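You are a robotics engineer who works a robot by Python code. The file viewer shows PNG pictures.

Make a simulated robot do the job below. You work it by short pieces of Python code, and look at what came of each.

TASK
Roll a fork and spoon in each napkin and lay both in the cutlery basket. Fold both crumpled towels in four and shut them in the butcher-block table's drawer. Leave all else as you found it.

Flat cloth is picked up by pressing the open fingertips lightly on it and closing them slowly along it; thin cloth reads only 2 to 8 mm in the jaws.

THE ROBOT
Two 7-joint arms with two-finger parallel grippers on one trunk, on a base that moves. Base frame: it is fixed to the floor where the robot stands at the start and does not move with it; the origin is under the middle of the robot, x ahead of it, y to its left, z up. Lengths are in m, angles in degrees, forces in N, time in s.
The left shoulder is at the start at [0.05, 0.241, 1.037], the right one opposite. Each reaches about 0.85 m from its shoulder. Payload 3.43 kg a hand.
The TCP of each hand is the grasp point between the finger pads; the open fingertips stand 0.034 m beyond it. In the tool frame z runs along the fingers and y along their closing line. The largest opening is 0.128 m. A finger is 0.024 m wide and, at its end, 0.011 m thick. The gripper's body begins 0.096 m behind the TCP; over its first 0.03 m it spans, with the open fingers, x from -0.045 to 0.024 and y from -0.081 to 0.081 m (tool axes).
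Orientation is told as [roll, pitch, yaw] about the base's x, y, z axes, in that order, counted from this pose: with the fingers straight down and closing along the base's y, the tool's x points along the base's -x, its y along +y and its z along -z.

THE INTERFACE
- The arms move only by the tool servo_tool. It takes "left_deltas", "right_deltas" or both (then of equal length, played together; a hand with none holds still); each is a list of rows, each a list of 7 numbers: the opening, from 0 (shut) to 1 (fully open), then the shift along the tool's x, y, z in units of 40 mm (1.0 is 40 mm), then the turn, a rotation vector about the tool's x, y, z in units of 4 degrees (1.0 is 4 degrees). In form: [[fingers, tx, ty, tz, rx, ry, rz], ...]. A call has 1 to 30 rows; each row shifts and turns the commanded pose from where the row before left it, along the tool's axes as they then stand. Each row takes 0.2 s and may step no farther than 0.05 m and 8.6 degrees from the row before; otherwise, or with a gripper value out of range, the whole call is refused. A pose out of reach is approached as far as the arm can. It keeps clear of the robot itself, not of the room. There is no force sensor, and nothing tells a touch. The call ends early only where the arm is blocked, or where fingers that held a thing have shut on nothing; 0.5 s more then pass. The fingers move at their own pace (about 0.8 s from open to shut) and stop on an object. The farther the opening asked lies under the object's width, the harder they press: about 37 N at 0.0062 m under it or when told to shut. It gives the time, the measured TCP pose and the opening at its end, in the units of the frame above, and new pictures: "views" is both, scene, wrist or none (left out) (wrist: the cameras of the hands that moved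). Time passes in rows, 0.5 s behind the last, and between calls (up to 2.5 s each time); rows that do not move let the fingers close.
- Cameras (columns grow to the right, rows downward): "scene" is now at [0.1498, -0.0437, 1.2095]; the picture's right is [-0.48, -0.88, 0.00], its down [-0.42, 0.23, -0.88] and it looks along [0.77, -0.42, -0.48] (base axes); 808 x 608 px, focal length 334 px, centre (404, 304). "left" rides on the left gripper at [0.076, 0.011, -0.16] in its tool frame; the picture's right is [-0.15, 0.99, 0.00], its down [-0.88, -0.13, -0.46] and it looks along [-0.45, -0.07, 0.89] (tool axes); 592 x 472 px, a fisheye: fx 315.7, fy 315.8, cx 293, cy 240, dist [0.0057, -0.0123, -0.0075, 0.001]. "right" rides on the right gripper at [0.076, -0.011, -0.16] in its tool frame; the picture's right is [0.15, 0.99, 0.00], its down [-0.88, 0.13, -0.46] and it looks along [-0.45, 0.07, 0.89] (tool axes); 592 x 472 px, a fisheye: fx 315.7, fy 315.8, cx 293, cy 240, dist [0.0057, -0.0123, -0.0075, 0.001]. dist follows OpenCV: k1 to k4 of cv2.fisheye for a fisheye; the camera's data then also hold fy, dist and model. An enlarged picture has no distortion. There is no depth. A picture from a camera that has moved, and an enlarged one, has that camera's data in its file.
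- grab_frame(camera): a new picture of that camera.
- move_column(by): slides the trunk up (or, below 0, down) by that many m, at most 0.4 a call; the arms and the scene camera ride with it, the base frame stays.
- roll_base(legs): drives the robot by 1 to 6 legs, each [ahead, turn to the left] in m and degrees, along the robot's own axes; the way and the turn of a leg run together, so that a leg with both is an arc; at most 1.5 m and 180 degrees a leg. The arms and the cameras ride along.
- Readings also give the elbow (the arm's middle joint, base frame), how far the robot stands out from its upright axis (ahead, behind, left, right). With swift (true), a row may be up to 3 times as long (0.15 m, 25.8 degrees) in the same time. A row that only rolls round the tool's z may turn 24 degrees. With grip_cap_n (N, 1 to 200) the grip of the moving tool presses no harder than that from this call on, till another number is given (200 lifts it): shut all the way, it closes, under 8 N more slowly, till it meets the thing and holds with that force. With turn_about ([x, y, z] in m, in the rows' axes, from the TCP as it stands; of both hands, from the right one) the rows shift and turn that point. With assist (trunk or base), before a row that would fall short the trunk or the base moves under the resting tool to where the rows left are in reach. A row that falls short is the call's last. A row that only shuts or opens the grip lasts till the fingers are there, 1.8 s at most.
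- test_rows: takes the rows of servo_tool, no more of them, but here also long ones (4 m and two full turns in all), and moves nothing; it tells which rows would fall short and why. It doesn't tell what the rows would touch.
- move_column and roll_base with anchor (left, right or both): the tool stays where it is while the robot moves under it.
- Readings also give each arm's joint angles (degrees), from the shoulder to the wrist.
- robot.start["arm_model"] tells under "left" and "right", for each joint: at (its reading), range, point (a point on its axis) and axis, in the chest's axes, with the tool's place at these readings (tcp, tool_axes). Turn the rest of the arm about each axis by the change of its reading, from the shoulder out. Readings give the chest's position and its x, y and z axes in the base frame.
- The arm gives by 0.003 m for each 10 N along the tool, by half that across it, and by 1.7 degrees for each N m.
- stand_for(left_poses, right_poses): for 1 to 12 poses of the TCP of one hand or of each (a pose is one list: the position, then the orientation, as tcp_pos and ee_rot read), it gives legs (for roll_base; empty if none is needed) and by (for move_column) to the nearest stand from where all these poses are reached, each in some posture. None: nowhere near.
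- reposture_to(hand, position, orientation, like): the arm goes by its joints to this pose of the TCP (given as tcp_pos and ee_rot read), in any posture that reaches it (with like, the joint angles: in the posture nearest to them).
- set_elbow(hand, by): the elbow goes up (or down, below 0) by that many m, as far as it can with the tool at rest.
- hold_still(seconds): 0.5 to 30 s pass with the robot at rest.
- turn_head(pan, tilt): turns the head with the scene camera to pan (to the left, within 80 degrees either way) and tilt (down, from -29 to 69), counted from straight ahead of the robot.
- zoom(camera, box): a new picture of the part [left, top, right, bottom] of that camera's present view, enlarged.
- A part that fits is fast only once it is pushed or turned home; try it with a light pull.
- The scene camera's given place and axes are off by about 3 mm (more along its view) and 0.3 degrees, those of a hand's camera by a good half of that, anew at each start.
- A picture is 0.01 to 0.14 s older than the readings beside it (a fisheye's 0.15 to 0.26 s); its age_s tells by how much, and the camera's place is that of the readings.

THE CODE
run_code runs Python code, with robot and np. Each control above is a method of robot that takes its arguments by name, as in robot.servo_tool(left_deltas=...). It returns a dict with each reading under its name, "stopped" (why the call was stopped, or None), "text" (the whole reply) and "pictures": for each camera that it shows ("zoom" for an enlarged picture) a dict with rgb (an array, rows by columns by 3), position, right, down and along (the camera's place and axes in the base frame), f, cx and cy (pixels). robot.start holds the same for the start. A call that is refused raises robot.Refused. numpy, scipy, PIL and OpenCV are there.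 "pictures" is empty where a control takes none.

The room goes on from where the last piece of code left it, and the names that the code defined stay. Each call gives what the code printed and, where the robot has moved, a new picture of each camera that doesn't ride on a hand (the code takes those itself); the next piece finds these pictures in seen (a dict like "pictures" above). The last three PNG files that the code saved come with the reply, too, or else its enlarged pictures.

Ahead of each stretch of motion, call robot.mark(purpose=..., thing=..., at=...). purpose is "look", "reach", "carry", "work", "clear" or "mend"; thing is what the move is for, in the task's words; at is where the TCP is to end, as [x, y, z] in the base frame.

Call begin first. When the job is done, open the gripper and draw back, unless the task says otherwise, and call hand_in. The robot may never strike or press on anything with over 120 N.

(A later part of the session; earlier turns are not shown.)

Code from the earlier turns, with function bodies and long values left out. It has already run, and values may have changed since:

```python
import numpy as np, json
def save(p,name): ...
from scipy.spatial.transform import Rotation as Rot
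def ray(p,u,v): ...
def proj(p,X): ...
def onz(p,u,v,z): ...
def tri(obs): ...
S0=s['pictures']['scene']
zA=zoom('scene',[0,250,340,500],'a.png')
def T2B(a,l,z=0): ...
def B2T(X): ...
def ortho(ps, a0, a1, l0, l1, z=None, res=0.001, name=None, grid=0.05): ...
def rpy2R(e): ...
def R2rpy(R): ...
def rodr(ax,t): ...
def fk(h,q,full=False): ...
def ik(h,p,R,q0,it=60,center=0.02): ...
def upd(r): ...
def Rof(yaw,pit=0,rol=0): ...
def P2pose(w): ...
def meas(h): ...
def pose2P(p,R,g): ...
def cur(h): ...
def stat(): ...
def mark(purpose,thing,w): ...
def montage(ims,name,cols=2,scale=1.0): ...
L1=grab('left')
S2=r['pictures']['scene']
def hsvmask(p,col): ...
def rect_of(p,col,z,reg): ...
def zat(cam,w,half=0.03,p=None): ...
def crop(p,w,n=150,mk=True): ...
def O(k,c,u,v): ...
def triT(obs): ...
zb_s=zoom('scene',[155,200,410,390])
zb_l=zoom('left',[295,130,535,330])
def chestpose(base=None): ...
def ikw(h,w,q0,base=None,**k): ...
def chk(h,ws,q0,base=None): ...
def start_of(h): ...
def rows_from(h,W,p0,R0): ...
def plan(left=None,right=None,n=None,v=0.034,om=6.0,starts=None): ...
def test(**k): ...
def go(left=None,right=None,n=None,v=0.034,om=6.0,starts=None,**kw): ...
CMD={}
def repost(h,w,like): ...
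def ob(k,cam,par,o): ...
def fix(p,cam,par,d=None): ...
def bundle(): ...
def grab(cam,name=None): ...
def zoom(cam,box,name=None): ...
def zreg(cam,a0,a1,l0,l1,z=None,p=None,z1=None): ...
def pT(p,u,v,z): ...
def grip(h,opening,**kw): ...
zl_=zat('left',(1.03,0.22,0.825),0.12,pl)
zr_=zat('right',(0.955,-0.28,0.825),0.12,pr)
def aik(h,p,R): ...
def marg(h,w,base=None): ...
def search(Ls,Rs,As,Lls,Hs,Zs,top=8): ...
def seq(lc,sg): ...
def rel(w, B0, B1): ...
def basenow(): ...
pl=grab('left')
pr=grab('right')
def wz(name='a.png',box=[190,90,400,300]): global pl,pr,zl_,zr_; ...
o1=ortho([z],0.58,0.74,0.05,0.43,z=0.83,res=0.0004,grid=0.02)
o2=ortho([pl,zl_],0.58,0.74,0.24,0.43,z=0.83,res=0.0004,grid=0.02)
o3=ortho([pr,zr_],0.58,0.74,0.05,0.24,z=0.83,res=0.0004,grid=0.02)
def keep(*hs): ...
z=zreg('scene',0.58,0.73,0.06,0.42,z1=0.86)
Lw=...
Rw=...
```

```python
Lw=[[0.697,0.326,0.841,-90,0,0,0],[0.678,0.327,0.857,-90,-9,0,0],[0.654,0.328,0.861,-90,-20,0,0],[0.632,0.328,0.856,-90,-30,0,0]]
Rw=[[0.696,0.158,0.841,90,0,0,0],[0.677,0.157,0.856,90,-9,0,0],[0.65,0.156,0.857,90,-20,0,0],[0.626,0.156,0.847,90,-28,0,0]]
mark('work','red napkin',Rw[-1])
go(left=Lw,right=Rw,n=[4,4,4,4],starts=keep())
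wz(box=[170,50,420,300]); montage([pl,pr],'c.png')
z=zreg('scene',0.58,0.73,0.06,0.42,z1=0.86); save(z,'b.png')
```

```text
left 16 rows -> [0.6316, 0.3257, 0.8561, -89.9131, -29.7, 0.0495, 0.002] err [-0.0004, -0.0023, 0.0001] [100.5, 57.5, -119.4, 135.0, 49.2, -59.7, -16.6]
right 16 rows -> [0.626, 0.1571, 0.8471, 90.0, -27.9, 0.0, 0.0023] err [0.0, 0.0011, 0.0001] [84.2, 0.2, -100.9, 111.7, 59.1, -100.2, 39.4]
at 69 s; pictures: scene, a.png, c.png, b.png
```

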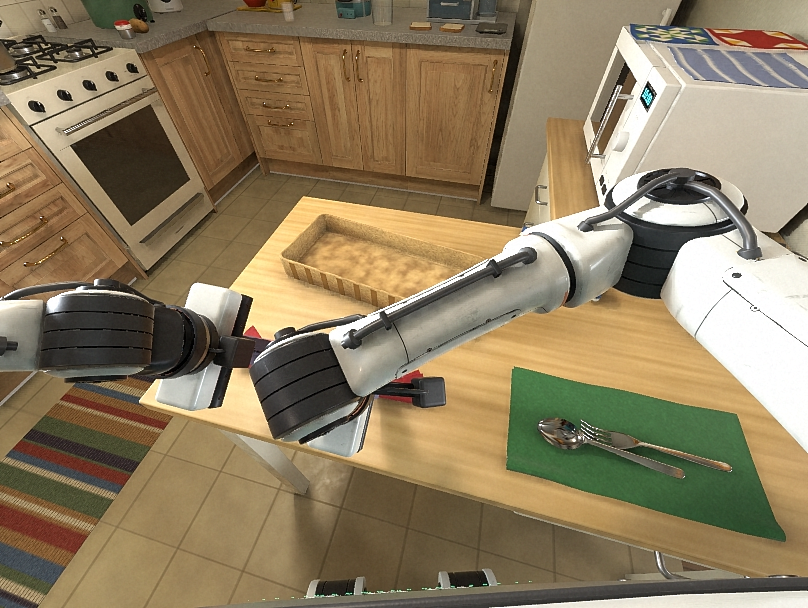

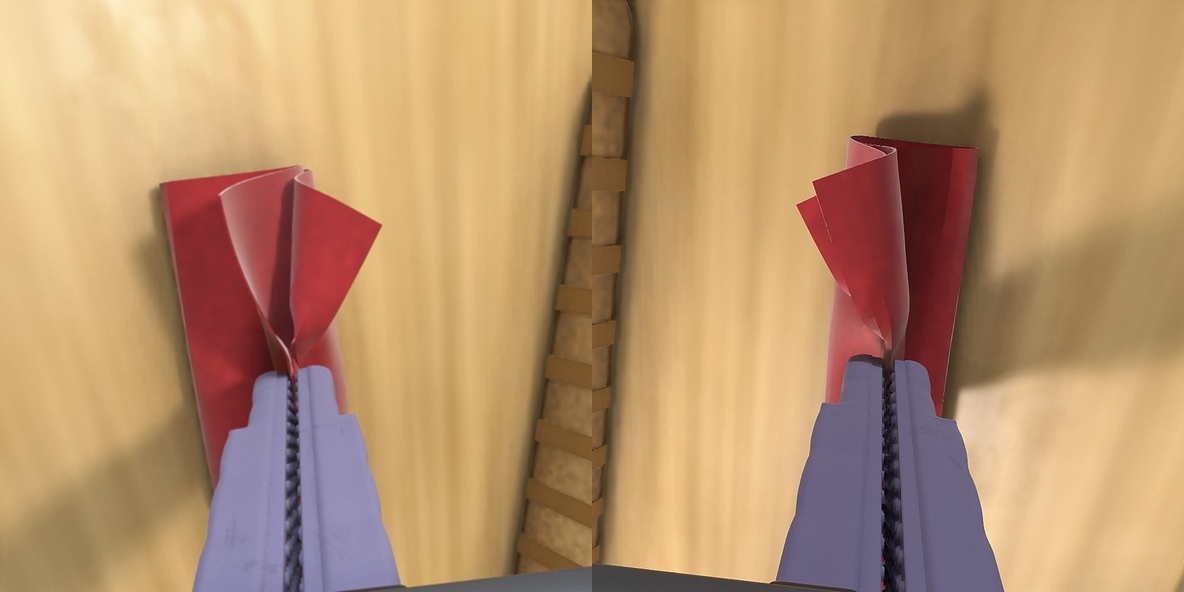

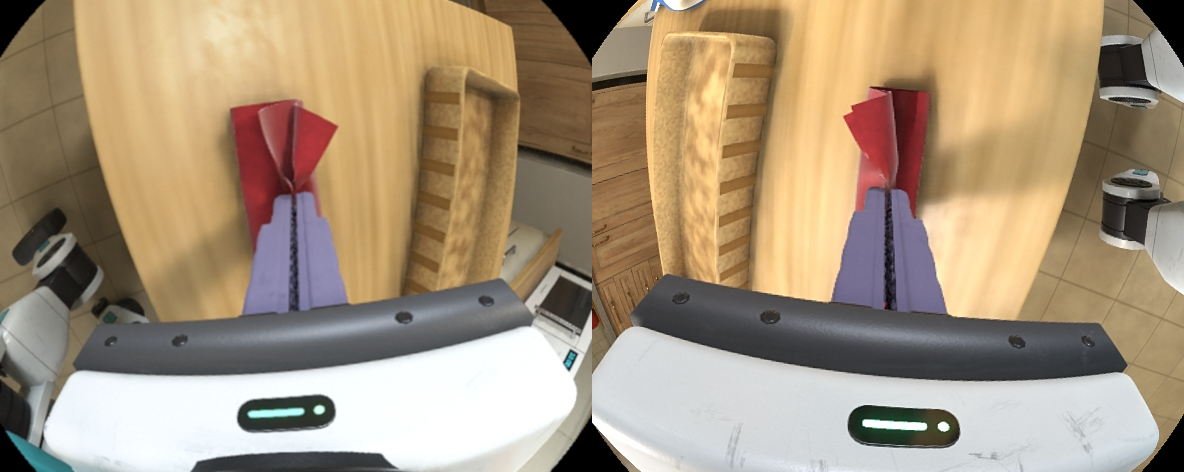

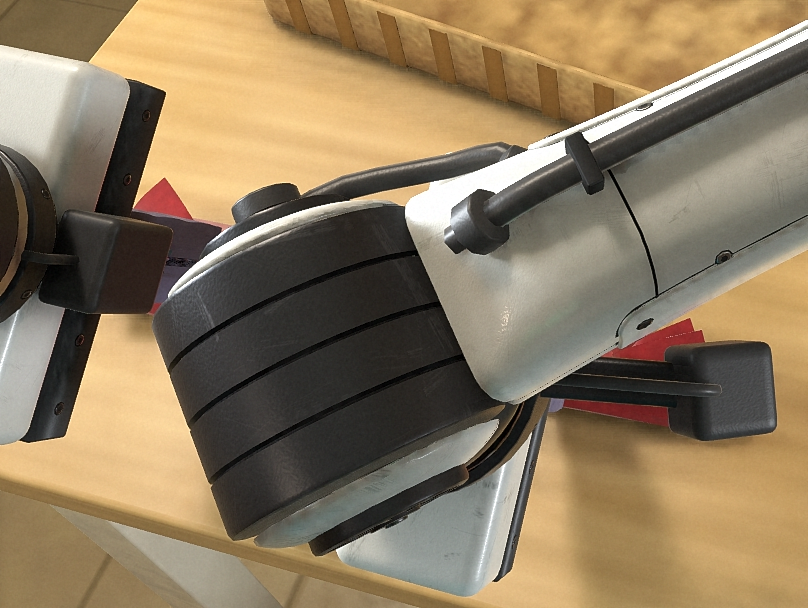

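```python
print('L near',pT(zl_,185,380,0.828),pT(zl_,160,185,0.826),'far',pT(zl_,345,400,0.833),pT(zl_,311,172,0.833))
print('R near',pT(zr_,947-592,380,0.825),pT(zr_,977-592,150,0.825),'far',pT(zr_,828-592,380,0.83),pT(zr_,849-592,140,0.83))
montage([zoom('left',[215,80,355,220]),zoom('right',[225,70,365,210])],'a.png')
```

```text
L near [0.6037 0.3373 0.828 ] [0.611  0.4002 0.826 ] far [0.6656 0.3109 0.833 ] [0.6625 0.3962 0.833 ]
R near [0.6122 0.1539 0.825 ] [0.6176 0.0816 0.825 ] far [0.6572 0.1661 0.83  ] [0.6595 0.0845 0.83  ]
at 69 s; pictures: a.png
```

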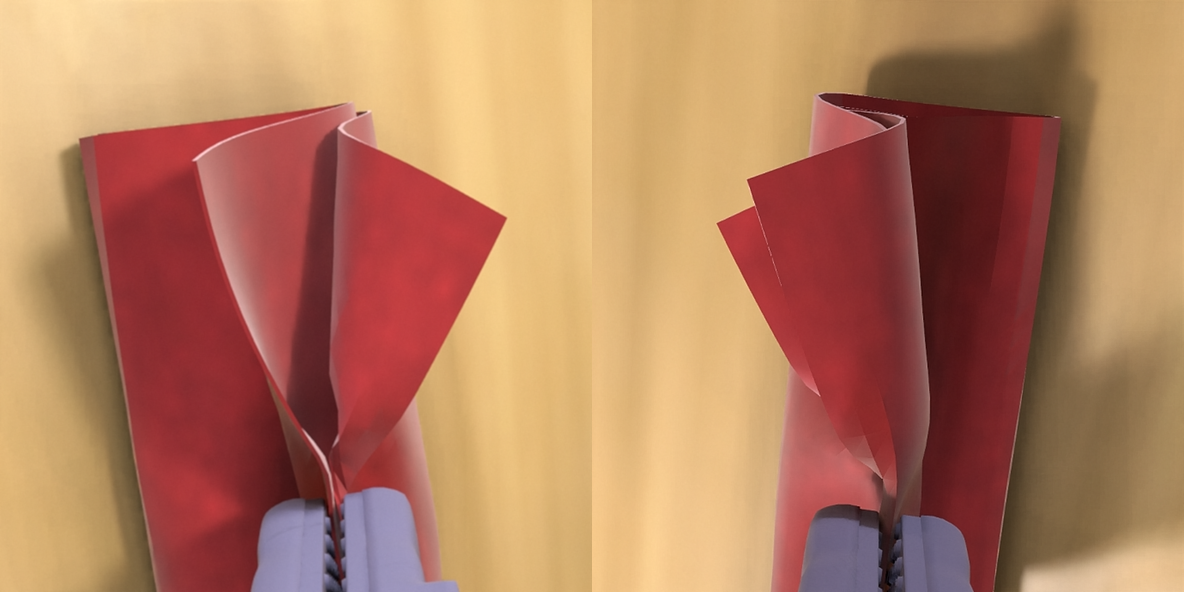

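```python
Lw=[[0.620,0.329,0.853,-90,-30,0,0],[0.610,0.329,0.848,-90,-30,0,0]]
Rw=[[0.613,0.155,0.843,90,-28,0,0],[0.602,0.155,0.836,90,-26,0,0]]
test(left=Lw,right=Rw,n=[3,3])
go(left=Lw,right=Rw,n=[3,3],starts=keep())
wz(box=[200,60,390,250]); montage([pl,pr],'c.png')
```

```text
6 rows: every row is in reach
left 6 rows -> [0.6094, 0.3258, 0.8484, -89.9874, -29.7999, -0.2233, 0.002] err [-0.0006, -0.0032, 0.0004] [99.0, 60.7, -120.6, 138.8, 45.2, -60.4, -15.4]
right 6 rows -> [0.6021, 0.1565, 0.8368, 89.8644, -26.0996, -0.1778, 0.0023] err [0.0001, 0.0015, 0.0008] [82.2, -1.6, -101.1, 112.5, 59.4, -100.9, 42.1]
at 71 s; pictures: scene, a.png, c.png
```

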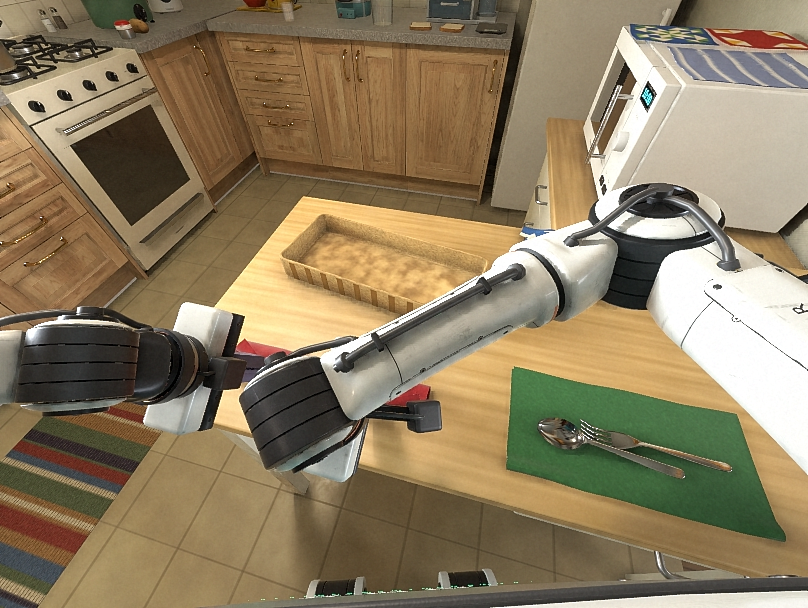

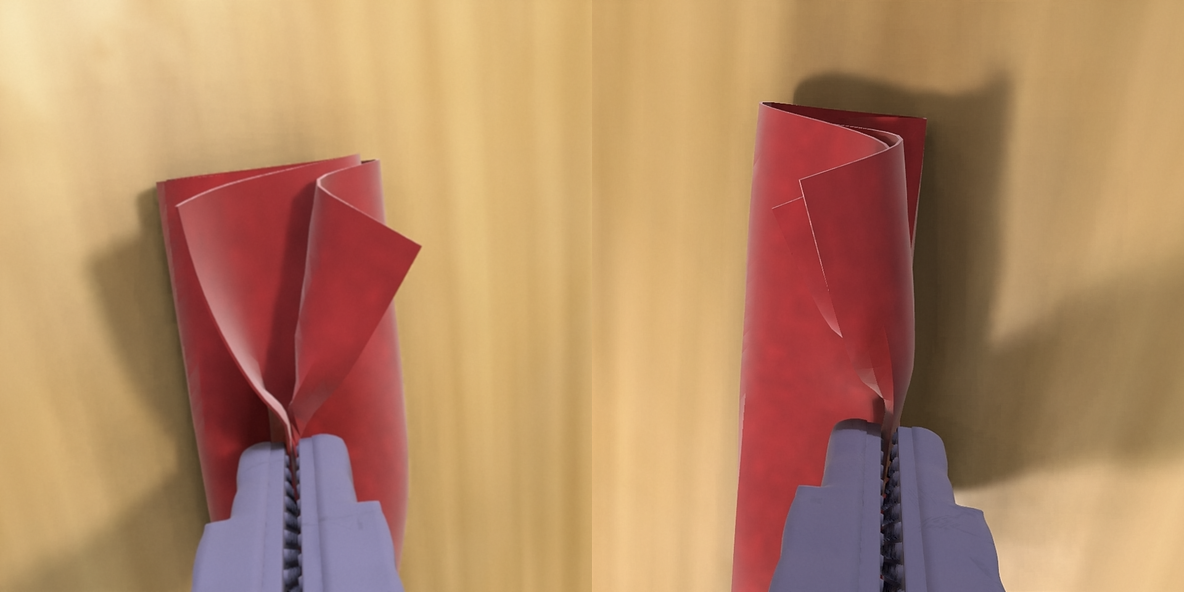

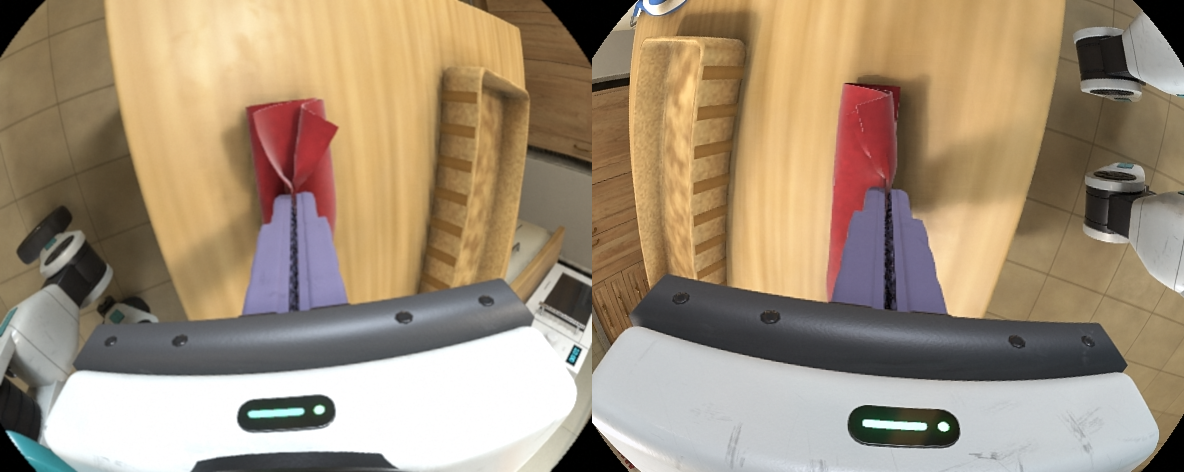

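```python
print('L near',pT(zl_,192,430,0.828),pT(zl_,158,182,0.826),'far',pT(zl_,406,430,0.836),pT(zl_,380,162,0.836))
print('R near',pT(zr_,926-592,120,0.825),'far',pT(zr_,742-592,420,0.83),pT(zr_,762-592,104,0.83))
go(left=[[0.602,0.330,0.842,-90,-30,0,0]],right=[[0.597,0.155,0.833,90,-26,0,0]],n=[2],starts=keep())
grip(['left','right'],0.014)
wz(box=[200,60,390,250])
```

```text
L near [0.5929 0.3423 0.828 ] [0.5979 0.3994 0.826 ] far [0.6524 0.3265 0.836 ] [0.6517 0.3953 0.836 ]
R near [0.6091 0.0805 0.825 ] far [0.6468 0.157  0.83  ] [0.6476 0.0825 0.83  ]
left 2 rows -> [0.6015, 0.3265, 0.8422, -90.0245, -29.7994, -0.3597, 0.002] err [-0.0005, -0.0035, 0.0002] [97.8, 61.9, -121.4, 139.8, 42.9, -60.2, -14.9]
right 2 rows -> [0.5971, 0.1566, 0.834, 89.8205, -26.1999, -0.0883, 0.0023] err [0.0001, 0.0016, 0.001] [81.7, -2.1, -101.5, 112.7, 59.0, -101.1, 42.9]
grip [0.014, 0.0142]
at 73 s; pictures: scene, a.png
```

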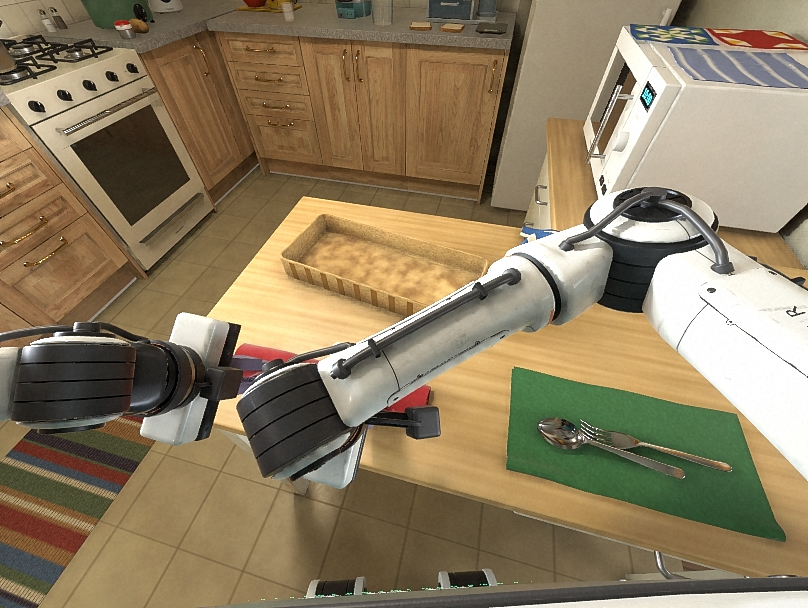

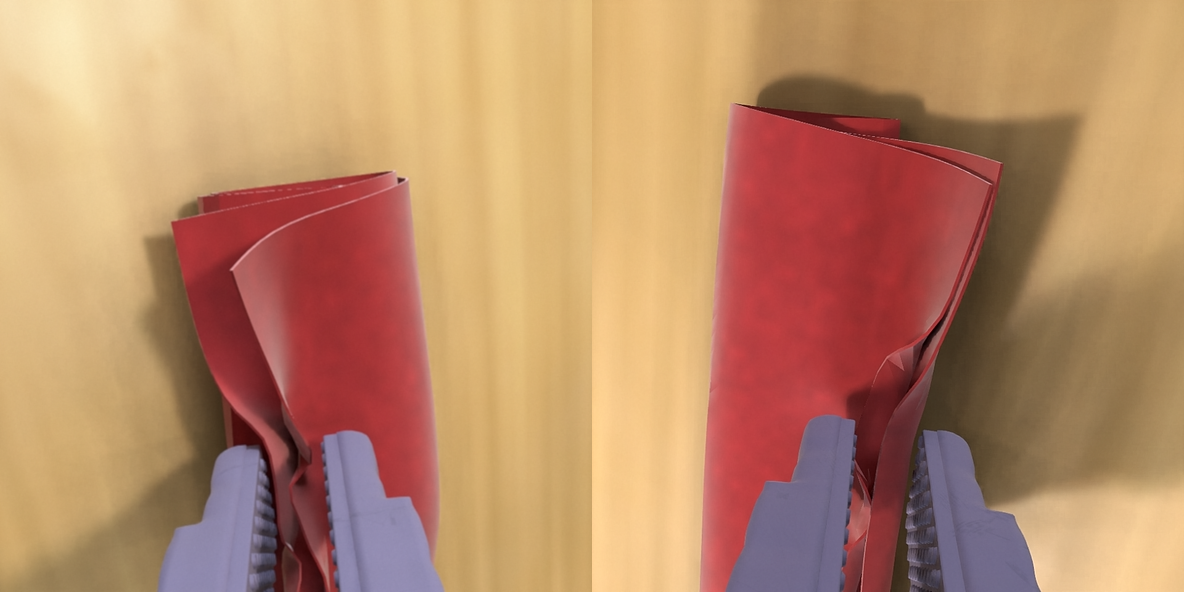

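```python
Lw=[[0.587,0.330,0.836,-90,-22,0,0.014],[0.570,0.329,0.833,-90,-14,0,0.014],[0.575,0.322,0.862,-90,-6,0,0.03],[0.61,0.315,0.88,-90,0,0,0.07]]
Rw=[[0.582,0.155,0.830,90,-20,0,0.014],[0.566,0.155,0.829,90,-13,0,0.014],[0.572,0.16,0.86,90,-6,0,0.03],[0.61,0.165,0.88,90,0,0,0.07]]
test(left=Lw,right=Rw,n=[3,3,3,4])
go(left=Lw,right=Rw,n=[3,3,3,4],starts=keep())
wz(box=[170,60,420,310]); montage([pl,pr],'c.png')
z=zreg('scene',0.57,0.68,0.06,0.42,z1=0.86); save(z,'b.png')
```

```text
13 rows: every row is in reach
left 13 rows -> [0.6097, 0.3144, 0.8792, -90.0, 0.0, 0.2, 0.0698] err [-0.0003, -0.0006, -0.0008] [106.4, 42.3, -112.8, 113.3, 96.7, -74.9, -39.4]
right 13 rows -> [0.6093, 0.1652, 0.8799, 90.1, -0.0005, -0.3, 0.0698] err [-0.0007, 0.0002, -0.0001] [81.0, 7.8, -83.7, 100.1, 82.1, -96.7, 18.4]
at 76 s; pictures: scene, a.png, c.png, b.png
```

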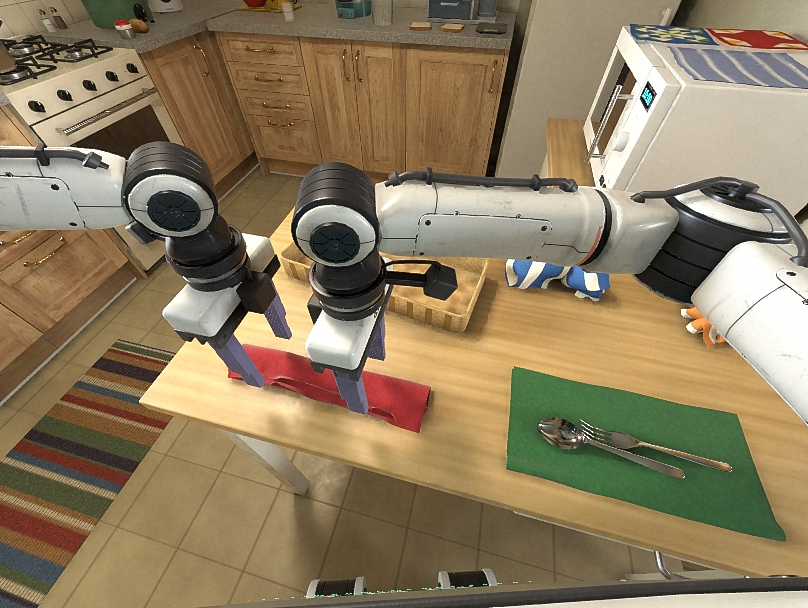

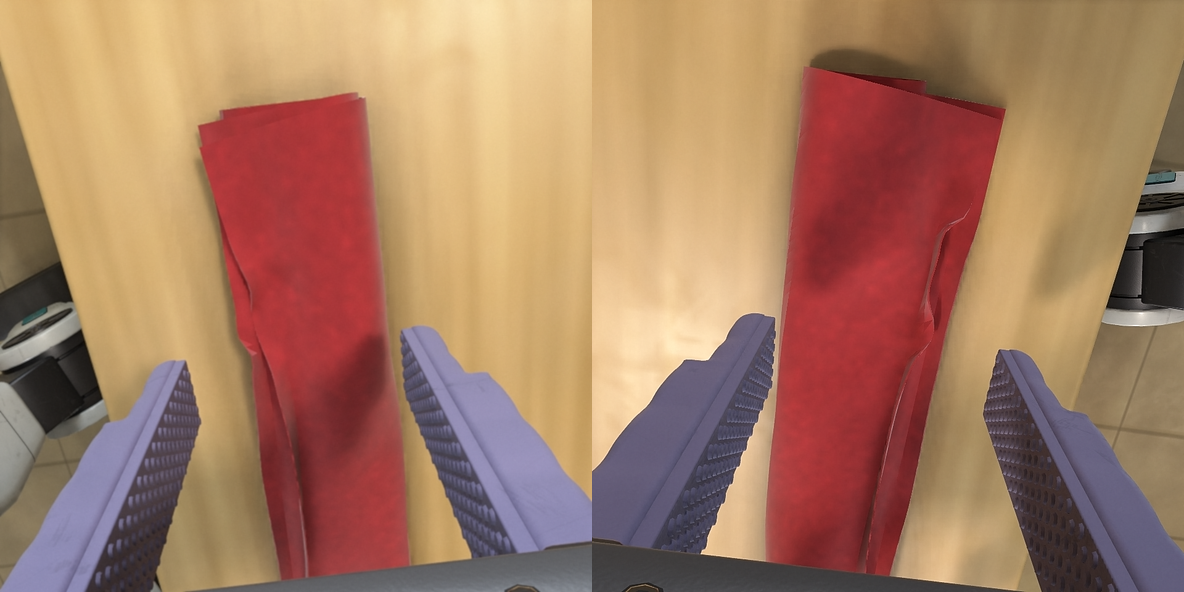

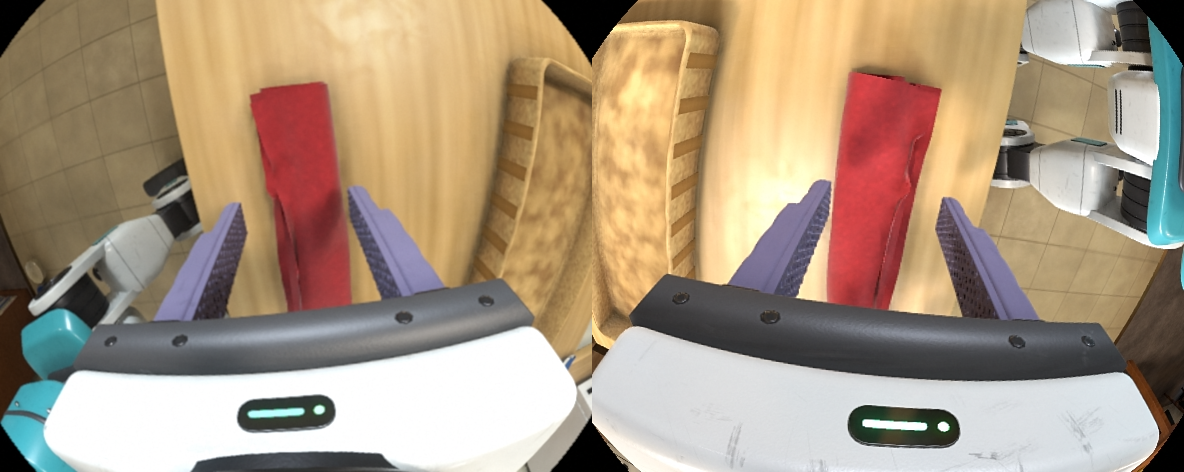

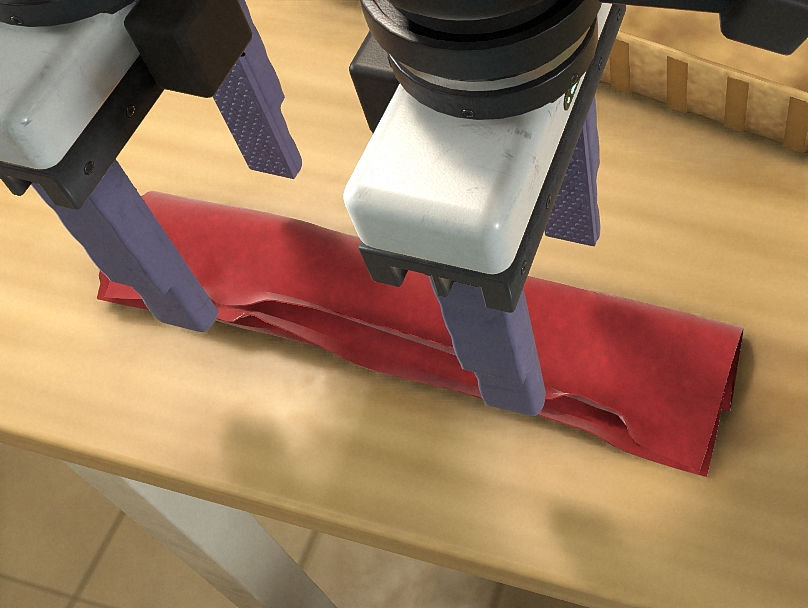

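```python
o2=ortho([pl,zl_],0.56,0.68,0.24,0.43,z=0.83,res=0.0004,grid=0.02); o3=ortho([pr,zr_],0.56,0.68,0.05,0.24,z=0.83,res=0.0004,grid=0.02)
za=zreg('scene',0.58,0.62,0.2,0.32,z1=0.85)
montage([np.hstack([o2,o3]),za],'a.png',cols=1)
bl=zoom('left',[440,40,592,320]); br=zoom('right',[0,10,150,300]); montage([bl,br],'b.png')
```

```text
at 76 s; pictures: a.png, b.png
```

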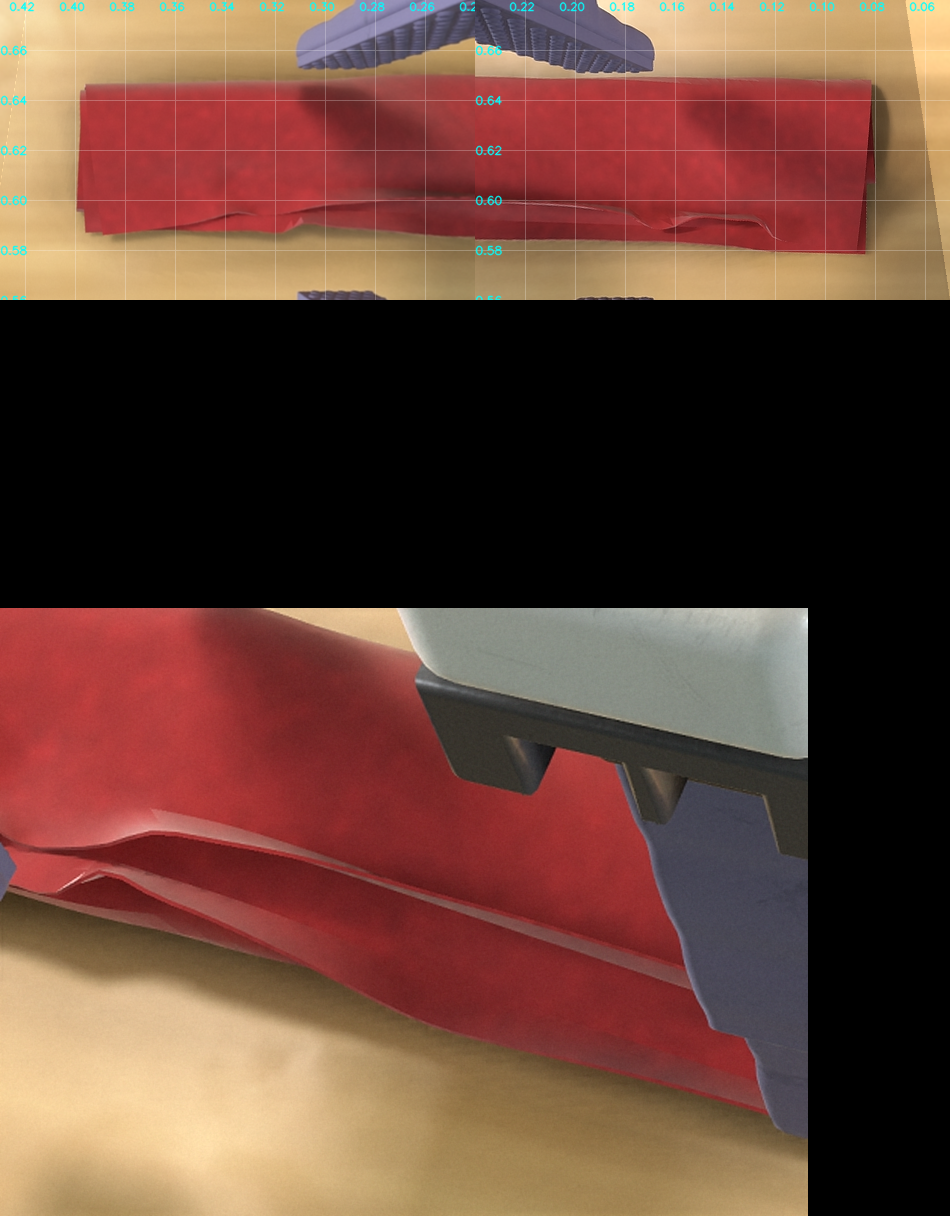

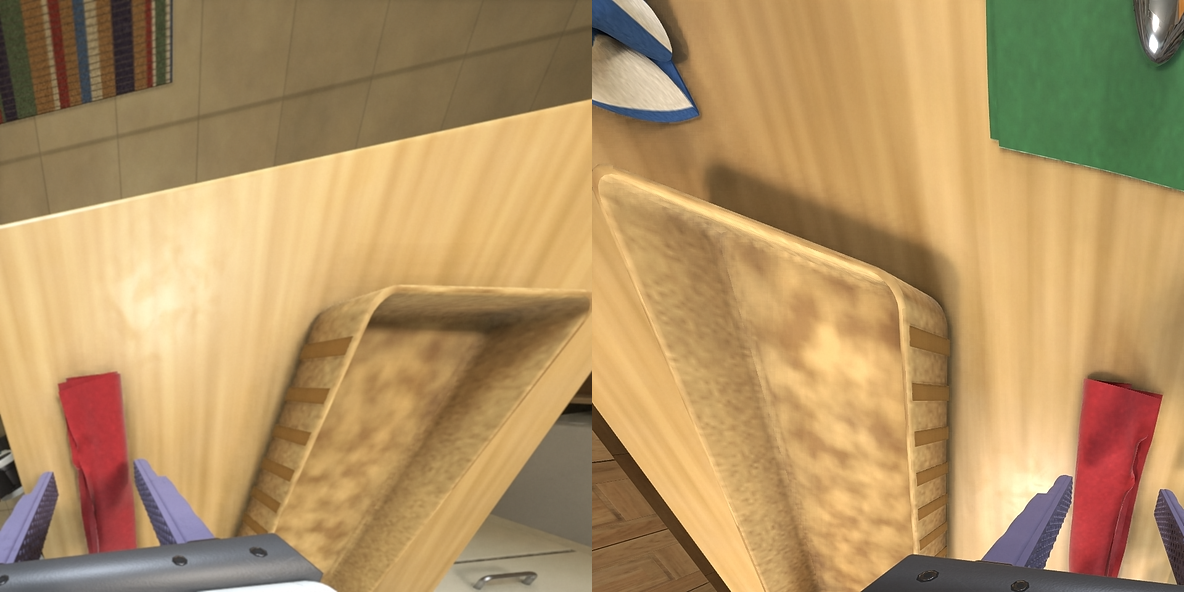

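```python
zbs=fix(zb_s,'scene',S2); zbl=fix(zb_l,'left',L1); zAf=fix(zA,'scene',S0)
print('NR',triT([(zbs,709,357),(zbl,844-808,214),(br,888-592,280)]))
print('NL',triT([(zbs,44,303),(zbl,1310-808,217),(bl,388,291)]))
print('FR',triT([(zbs,740,171),(zbl,842-808,376),(br,604-592,174)]))
print('FL',triT([(zbs,172,132),(zAf,403,90),(bl,589,295)]))
o1=ortho([zbs],0.73,1.02,0.0,0.45,z=0.867,res=0.0006,grid=0.02); o2=ortho([zbs],0.73,1.02,0.0,0.45,z=0.824,res=0.0006,grid=0.02)
montage([o1,o2],'a.png')
```

```text
NR ([0.761, 0.0501, 0.8759], [0.0014, 0.0017, 0.0019])
NL ([0.8273, 0.4162, 0.8675], [0.0013, 0.0031, 0.0023])
FR ([0.9118, 0.0278, 0.8679], [0.0018, 0.0008, 0.0016])
FL ([0.9781, 0.3945, 0.8645], [0.0005, 0.0029, 0.003])
at 76 s; pictures: a.png
```

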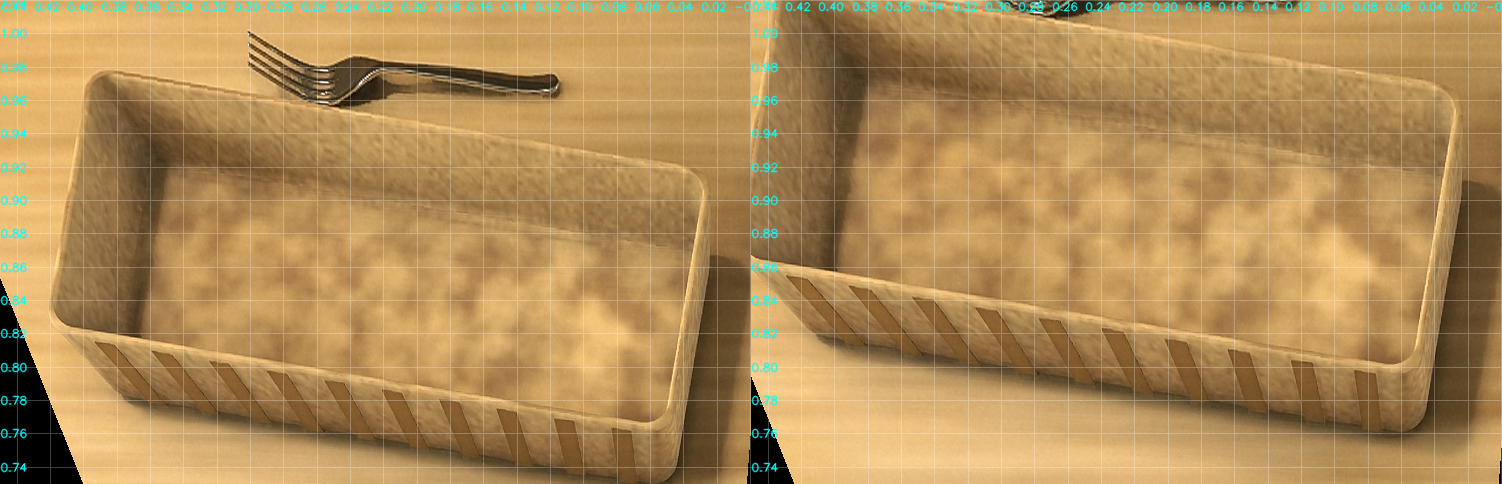

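```python
mark('reach','red napkin',[0.625,0.213,0.8245,90,0,6])
Lw=[[0.622,0.338,0.852,-90,0,-5,0.066],[0.622,0.340,0.828,-90,0,-6,0.066]]
Rw=[[0.625,0.208,0.852,90,0,5,0.06],[0.625,0.213,0.8255,90,0,6,0.06]]
test(left=Lw,right=Rw,n=[3,3])
go(left=Lw,right=Rw,n=[3,3])
wz('b.png',box=[170,60,420,310])
grip(['left','right'],0,grip_cap_n=10)
wz('a.png',box=[170,60,420,310])
z=zreg('scene',0.57,0.68,0.06,0.42,z1=0.86); save(z,'c.png')
```

```text
6 rows: every row is in reach
left 6 rows -> [0.6218, 0.3403, 0.8276, -90.0109, 0.1006, -6.2, 0.067] err [-0.0002, 0.0003, -0.0004] [99.5, 46.9, -115.0, 106.4, 96.4, -66.9, -51.2]
right 6 rows -> [0.6257, 0.2129, 0.825, 90.0, 0.0, 5.9, 0.0599] err [0.0007, -0.0001, -0.0005] [75.9, 5.3, -87.6, 92.1, 74.6, -85.7, 13.5]
grip [0.014, 0.0106]
at 83 s; pictures: scene, b.png, a.png, c.png
```

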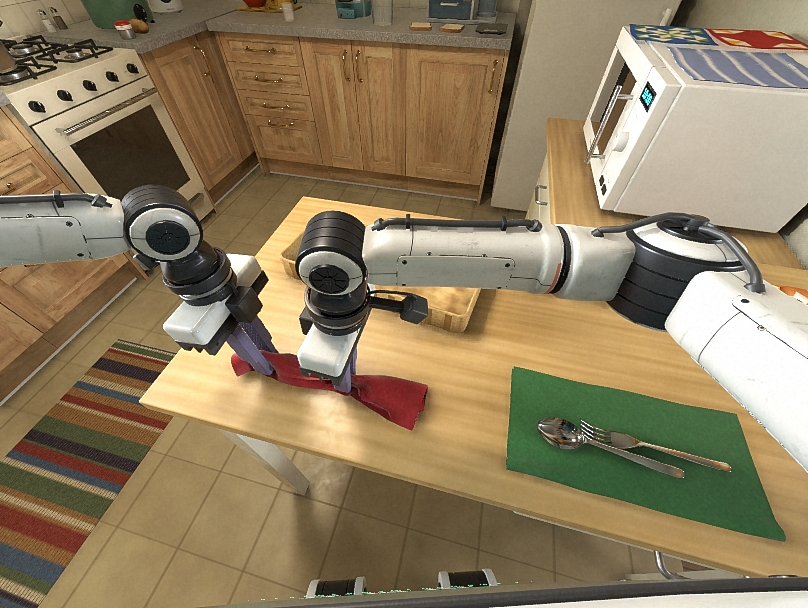

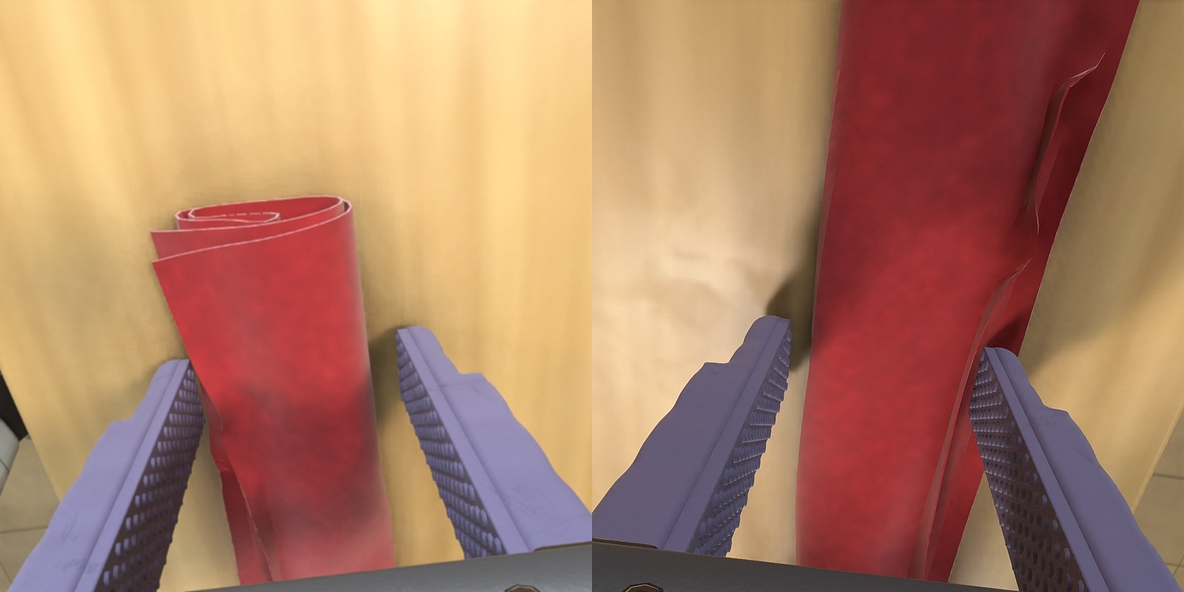

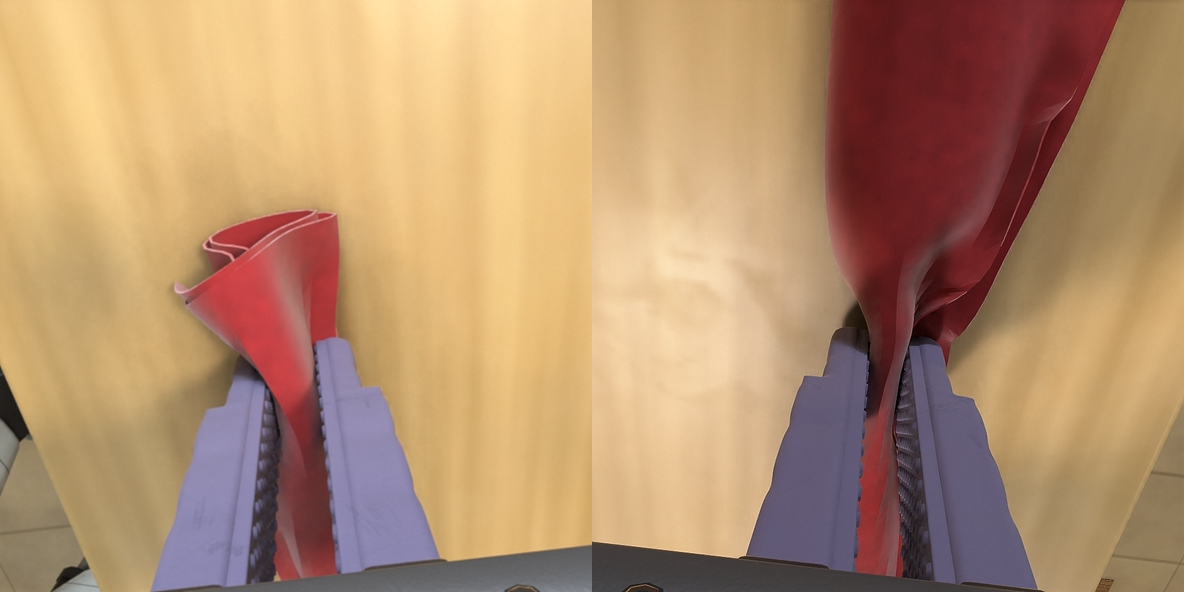

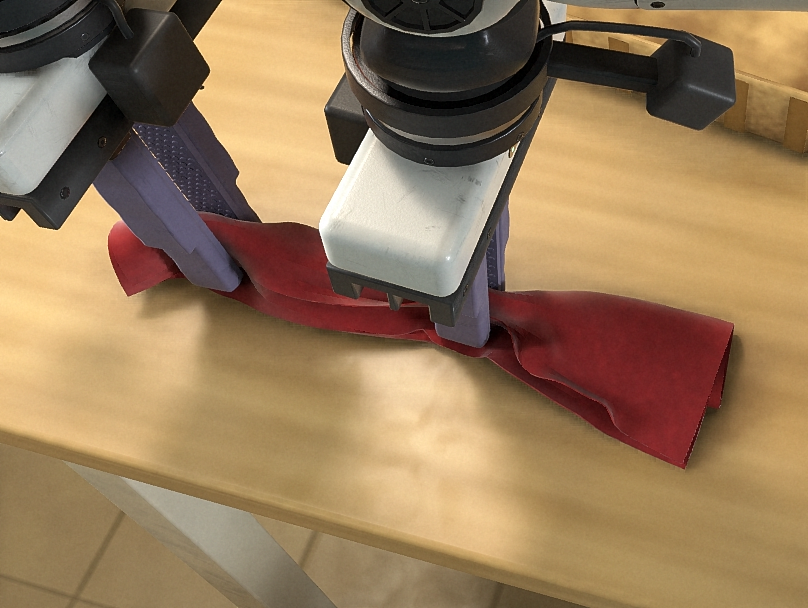

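```python
def orient(psi,pit,rol,yaw):
    # hand (yaw, then lean rol, then tilt pit) in axes turned by psi -> yaw,pit,rol
    M=Rot.from_euler('z',psi,degrees=True)*Rot.from_euler('y',pit,degrees=True)*Rot.from_euler('x',rol,degrees=True)*Rot.from_euler('z',yaw,degrees=True)
    e=M.as_euler('zxy',degrees=True); return [e[0],e[2],e[1]]
def pair(c,psi,z,pit,vl=0.10,vr=-0.027,g=(0,0),lean=6,dz=0.0025):
    u=np.array([np.cos(np.radians(psi)),np.sin(np.radians(psi))]);v=np.array([-u[1],u[0]]);c=np.array(c)
    return [*(c+vl*v),z+dz,*orient(psi,pit,-lean,-90),g[0]],[*(c+vr*v),z,*orient(psi,pit,lean,90),g[1]]
def pairs(lst,**k):
    x=[pair(*a,**k) for a in lst]; return [i[0] for i in x],[i[1] for i in x]
BC=np.array([0.870,0.217]);BP=-9.2;BU=np.array([np.cos(np.radians(BP)),np.sin(np.radians(BP))])
Lw,Rw=pairs([((0.626,0.24),0,0.86,-4),((0.68,0.235),-2,0.912,-18),((0.77,0.222),-6,0.925,-28)])
test(left=Lw,right=Rw)
mark('carry','red napkin roll',pair(BC-0.033*BU,BP,0.831,0)[1])
go(left=Lw,right=Rw,n=[4,5,5])
wz('a.png',box=[170,60,420,310])
z=zreg('scene',0.72,0.82,0.04,0.42,z=0.88,z1=0.95); save(z,'b.png')
```

```text
8 rows: every row is in reach
left 14 rows -> [0.7808, 0.3221, 0.9263, -95.0984, -27.0917, -8.8428, 0.011] err [0.0003, 0.0006, -0.0012] [102.7, 42.9, -107.1, 99.2, 87.2, -53.6, -55.8]
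right 14 rows -> [0.7683, 0.1957, 0.9238, 84.6546, -27.9927, 3.0584, 0.0106] err [0.0011, 0.0005, -0.0012] [90.7, 6.6, -91.3, 92.1, 62.7, -91.8, 17.0]
at 87 s; pictures: scene, a.png, b.png
```

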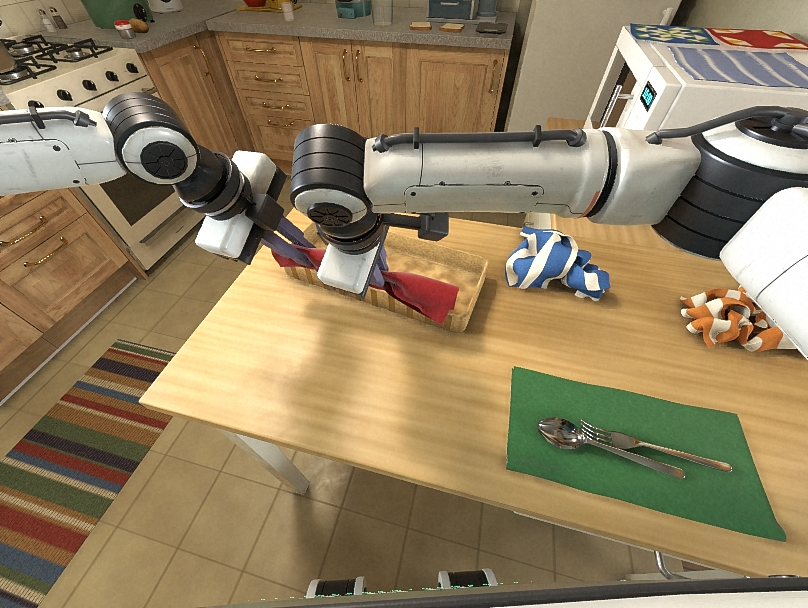

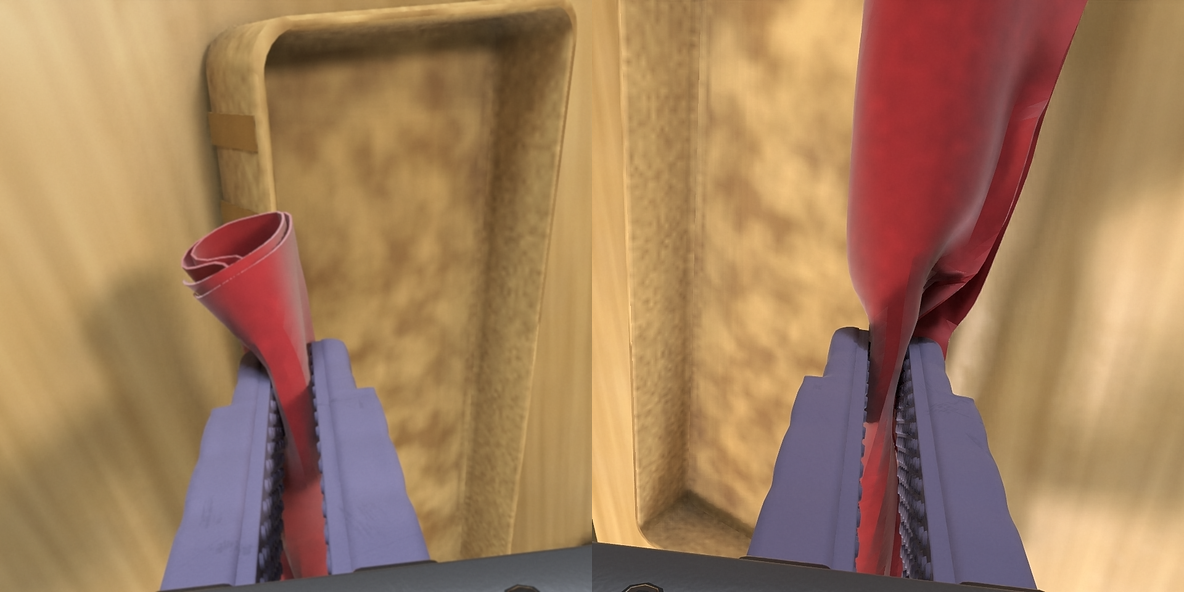

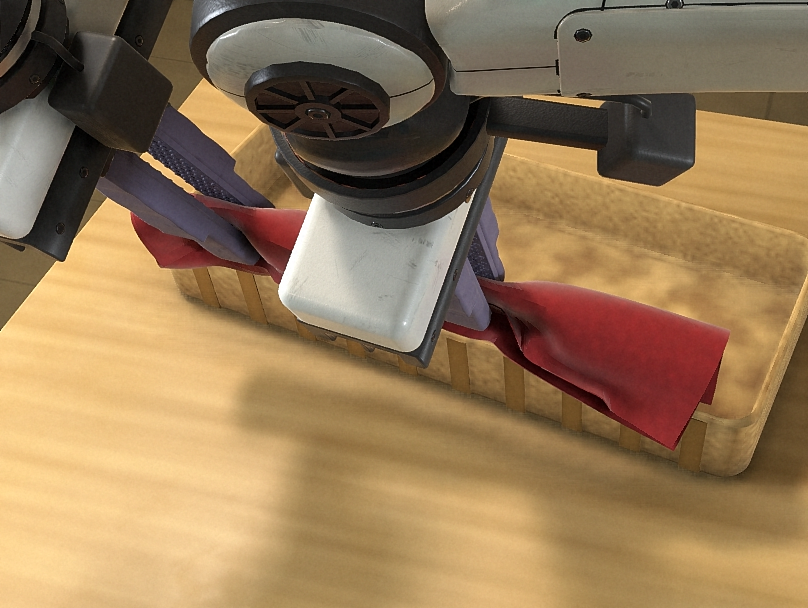

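```python
Lw,Rw=pairs([(BC+0.02*BU,BP,0.915,-36),(BC+0.054*BU,BP,0.875,-40),(BC+0.052*BU,BP,0.852,-40),(BC+0.040*BU,BP,0.840,-40)],dz=0.001)
test(left=Lw,right=Rw,n=[4,3,3,3])
go(left=Lw,right=Rw,n=[5,3,3,3])
wz('a.png',box=[170,30,420,280]); montage([pl,pr],'c.png')
z=zreg('scene',0.78,0.98,0.03,0.42,z=0.83,z1=0.87); save(z,'b.png')
```

```text
13 rows: every row is in reach
left 14 rows -> [0.9261, 0.3086, 0.8434, -97.3773, -39.4897, -12.0758, 0.011] err [0.0007, -0.0007, 0.0024] [84.7, 24.6, -104.3, 64.8, 86.9, -32.3, -74.6]
right 14 rows -> [0.9047, 0.184, 0.8404, 83.3328, -40.2911, -0.0076, 0.009] err [-0.0005, 0.0, 0.0004] [82.4, 4.0, -101.7, 69.7, 45.3, -75.5, 11.4]
at 91 s; pictures: scene, a.png, c.png, b.png
```

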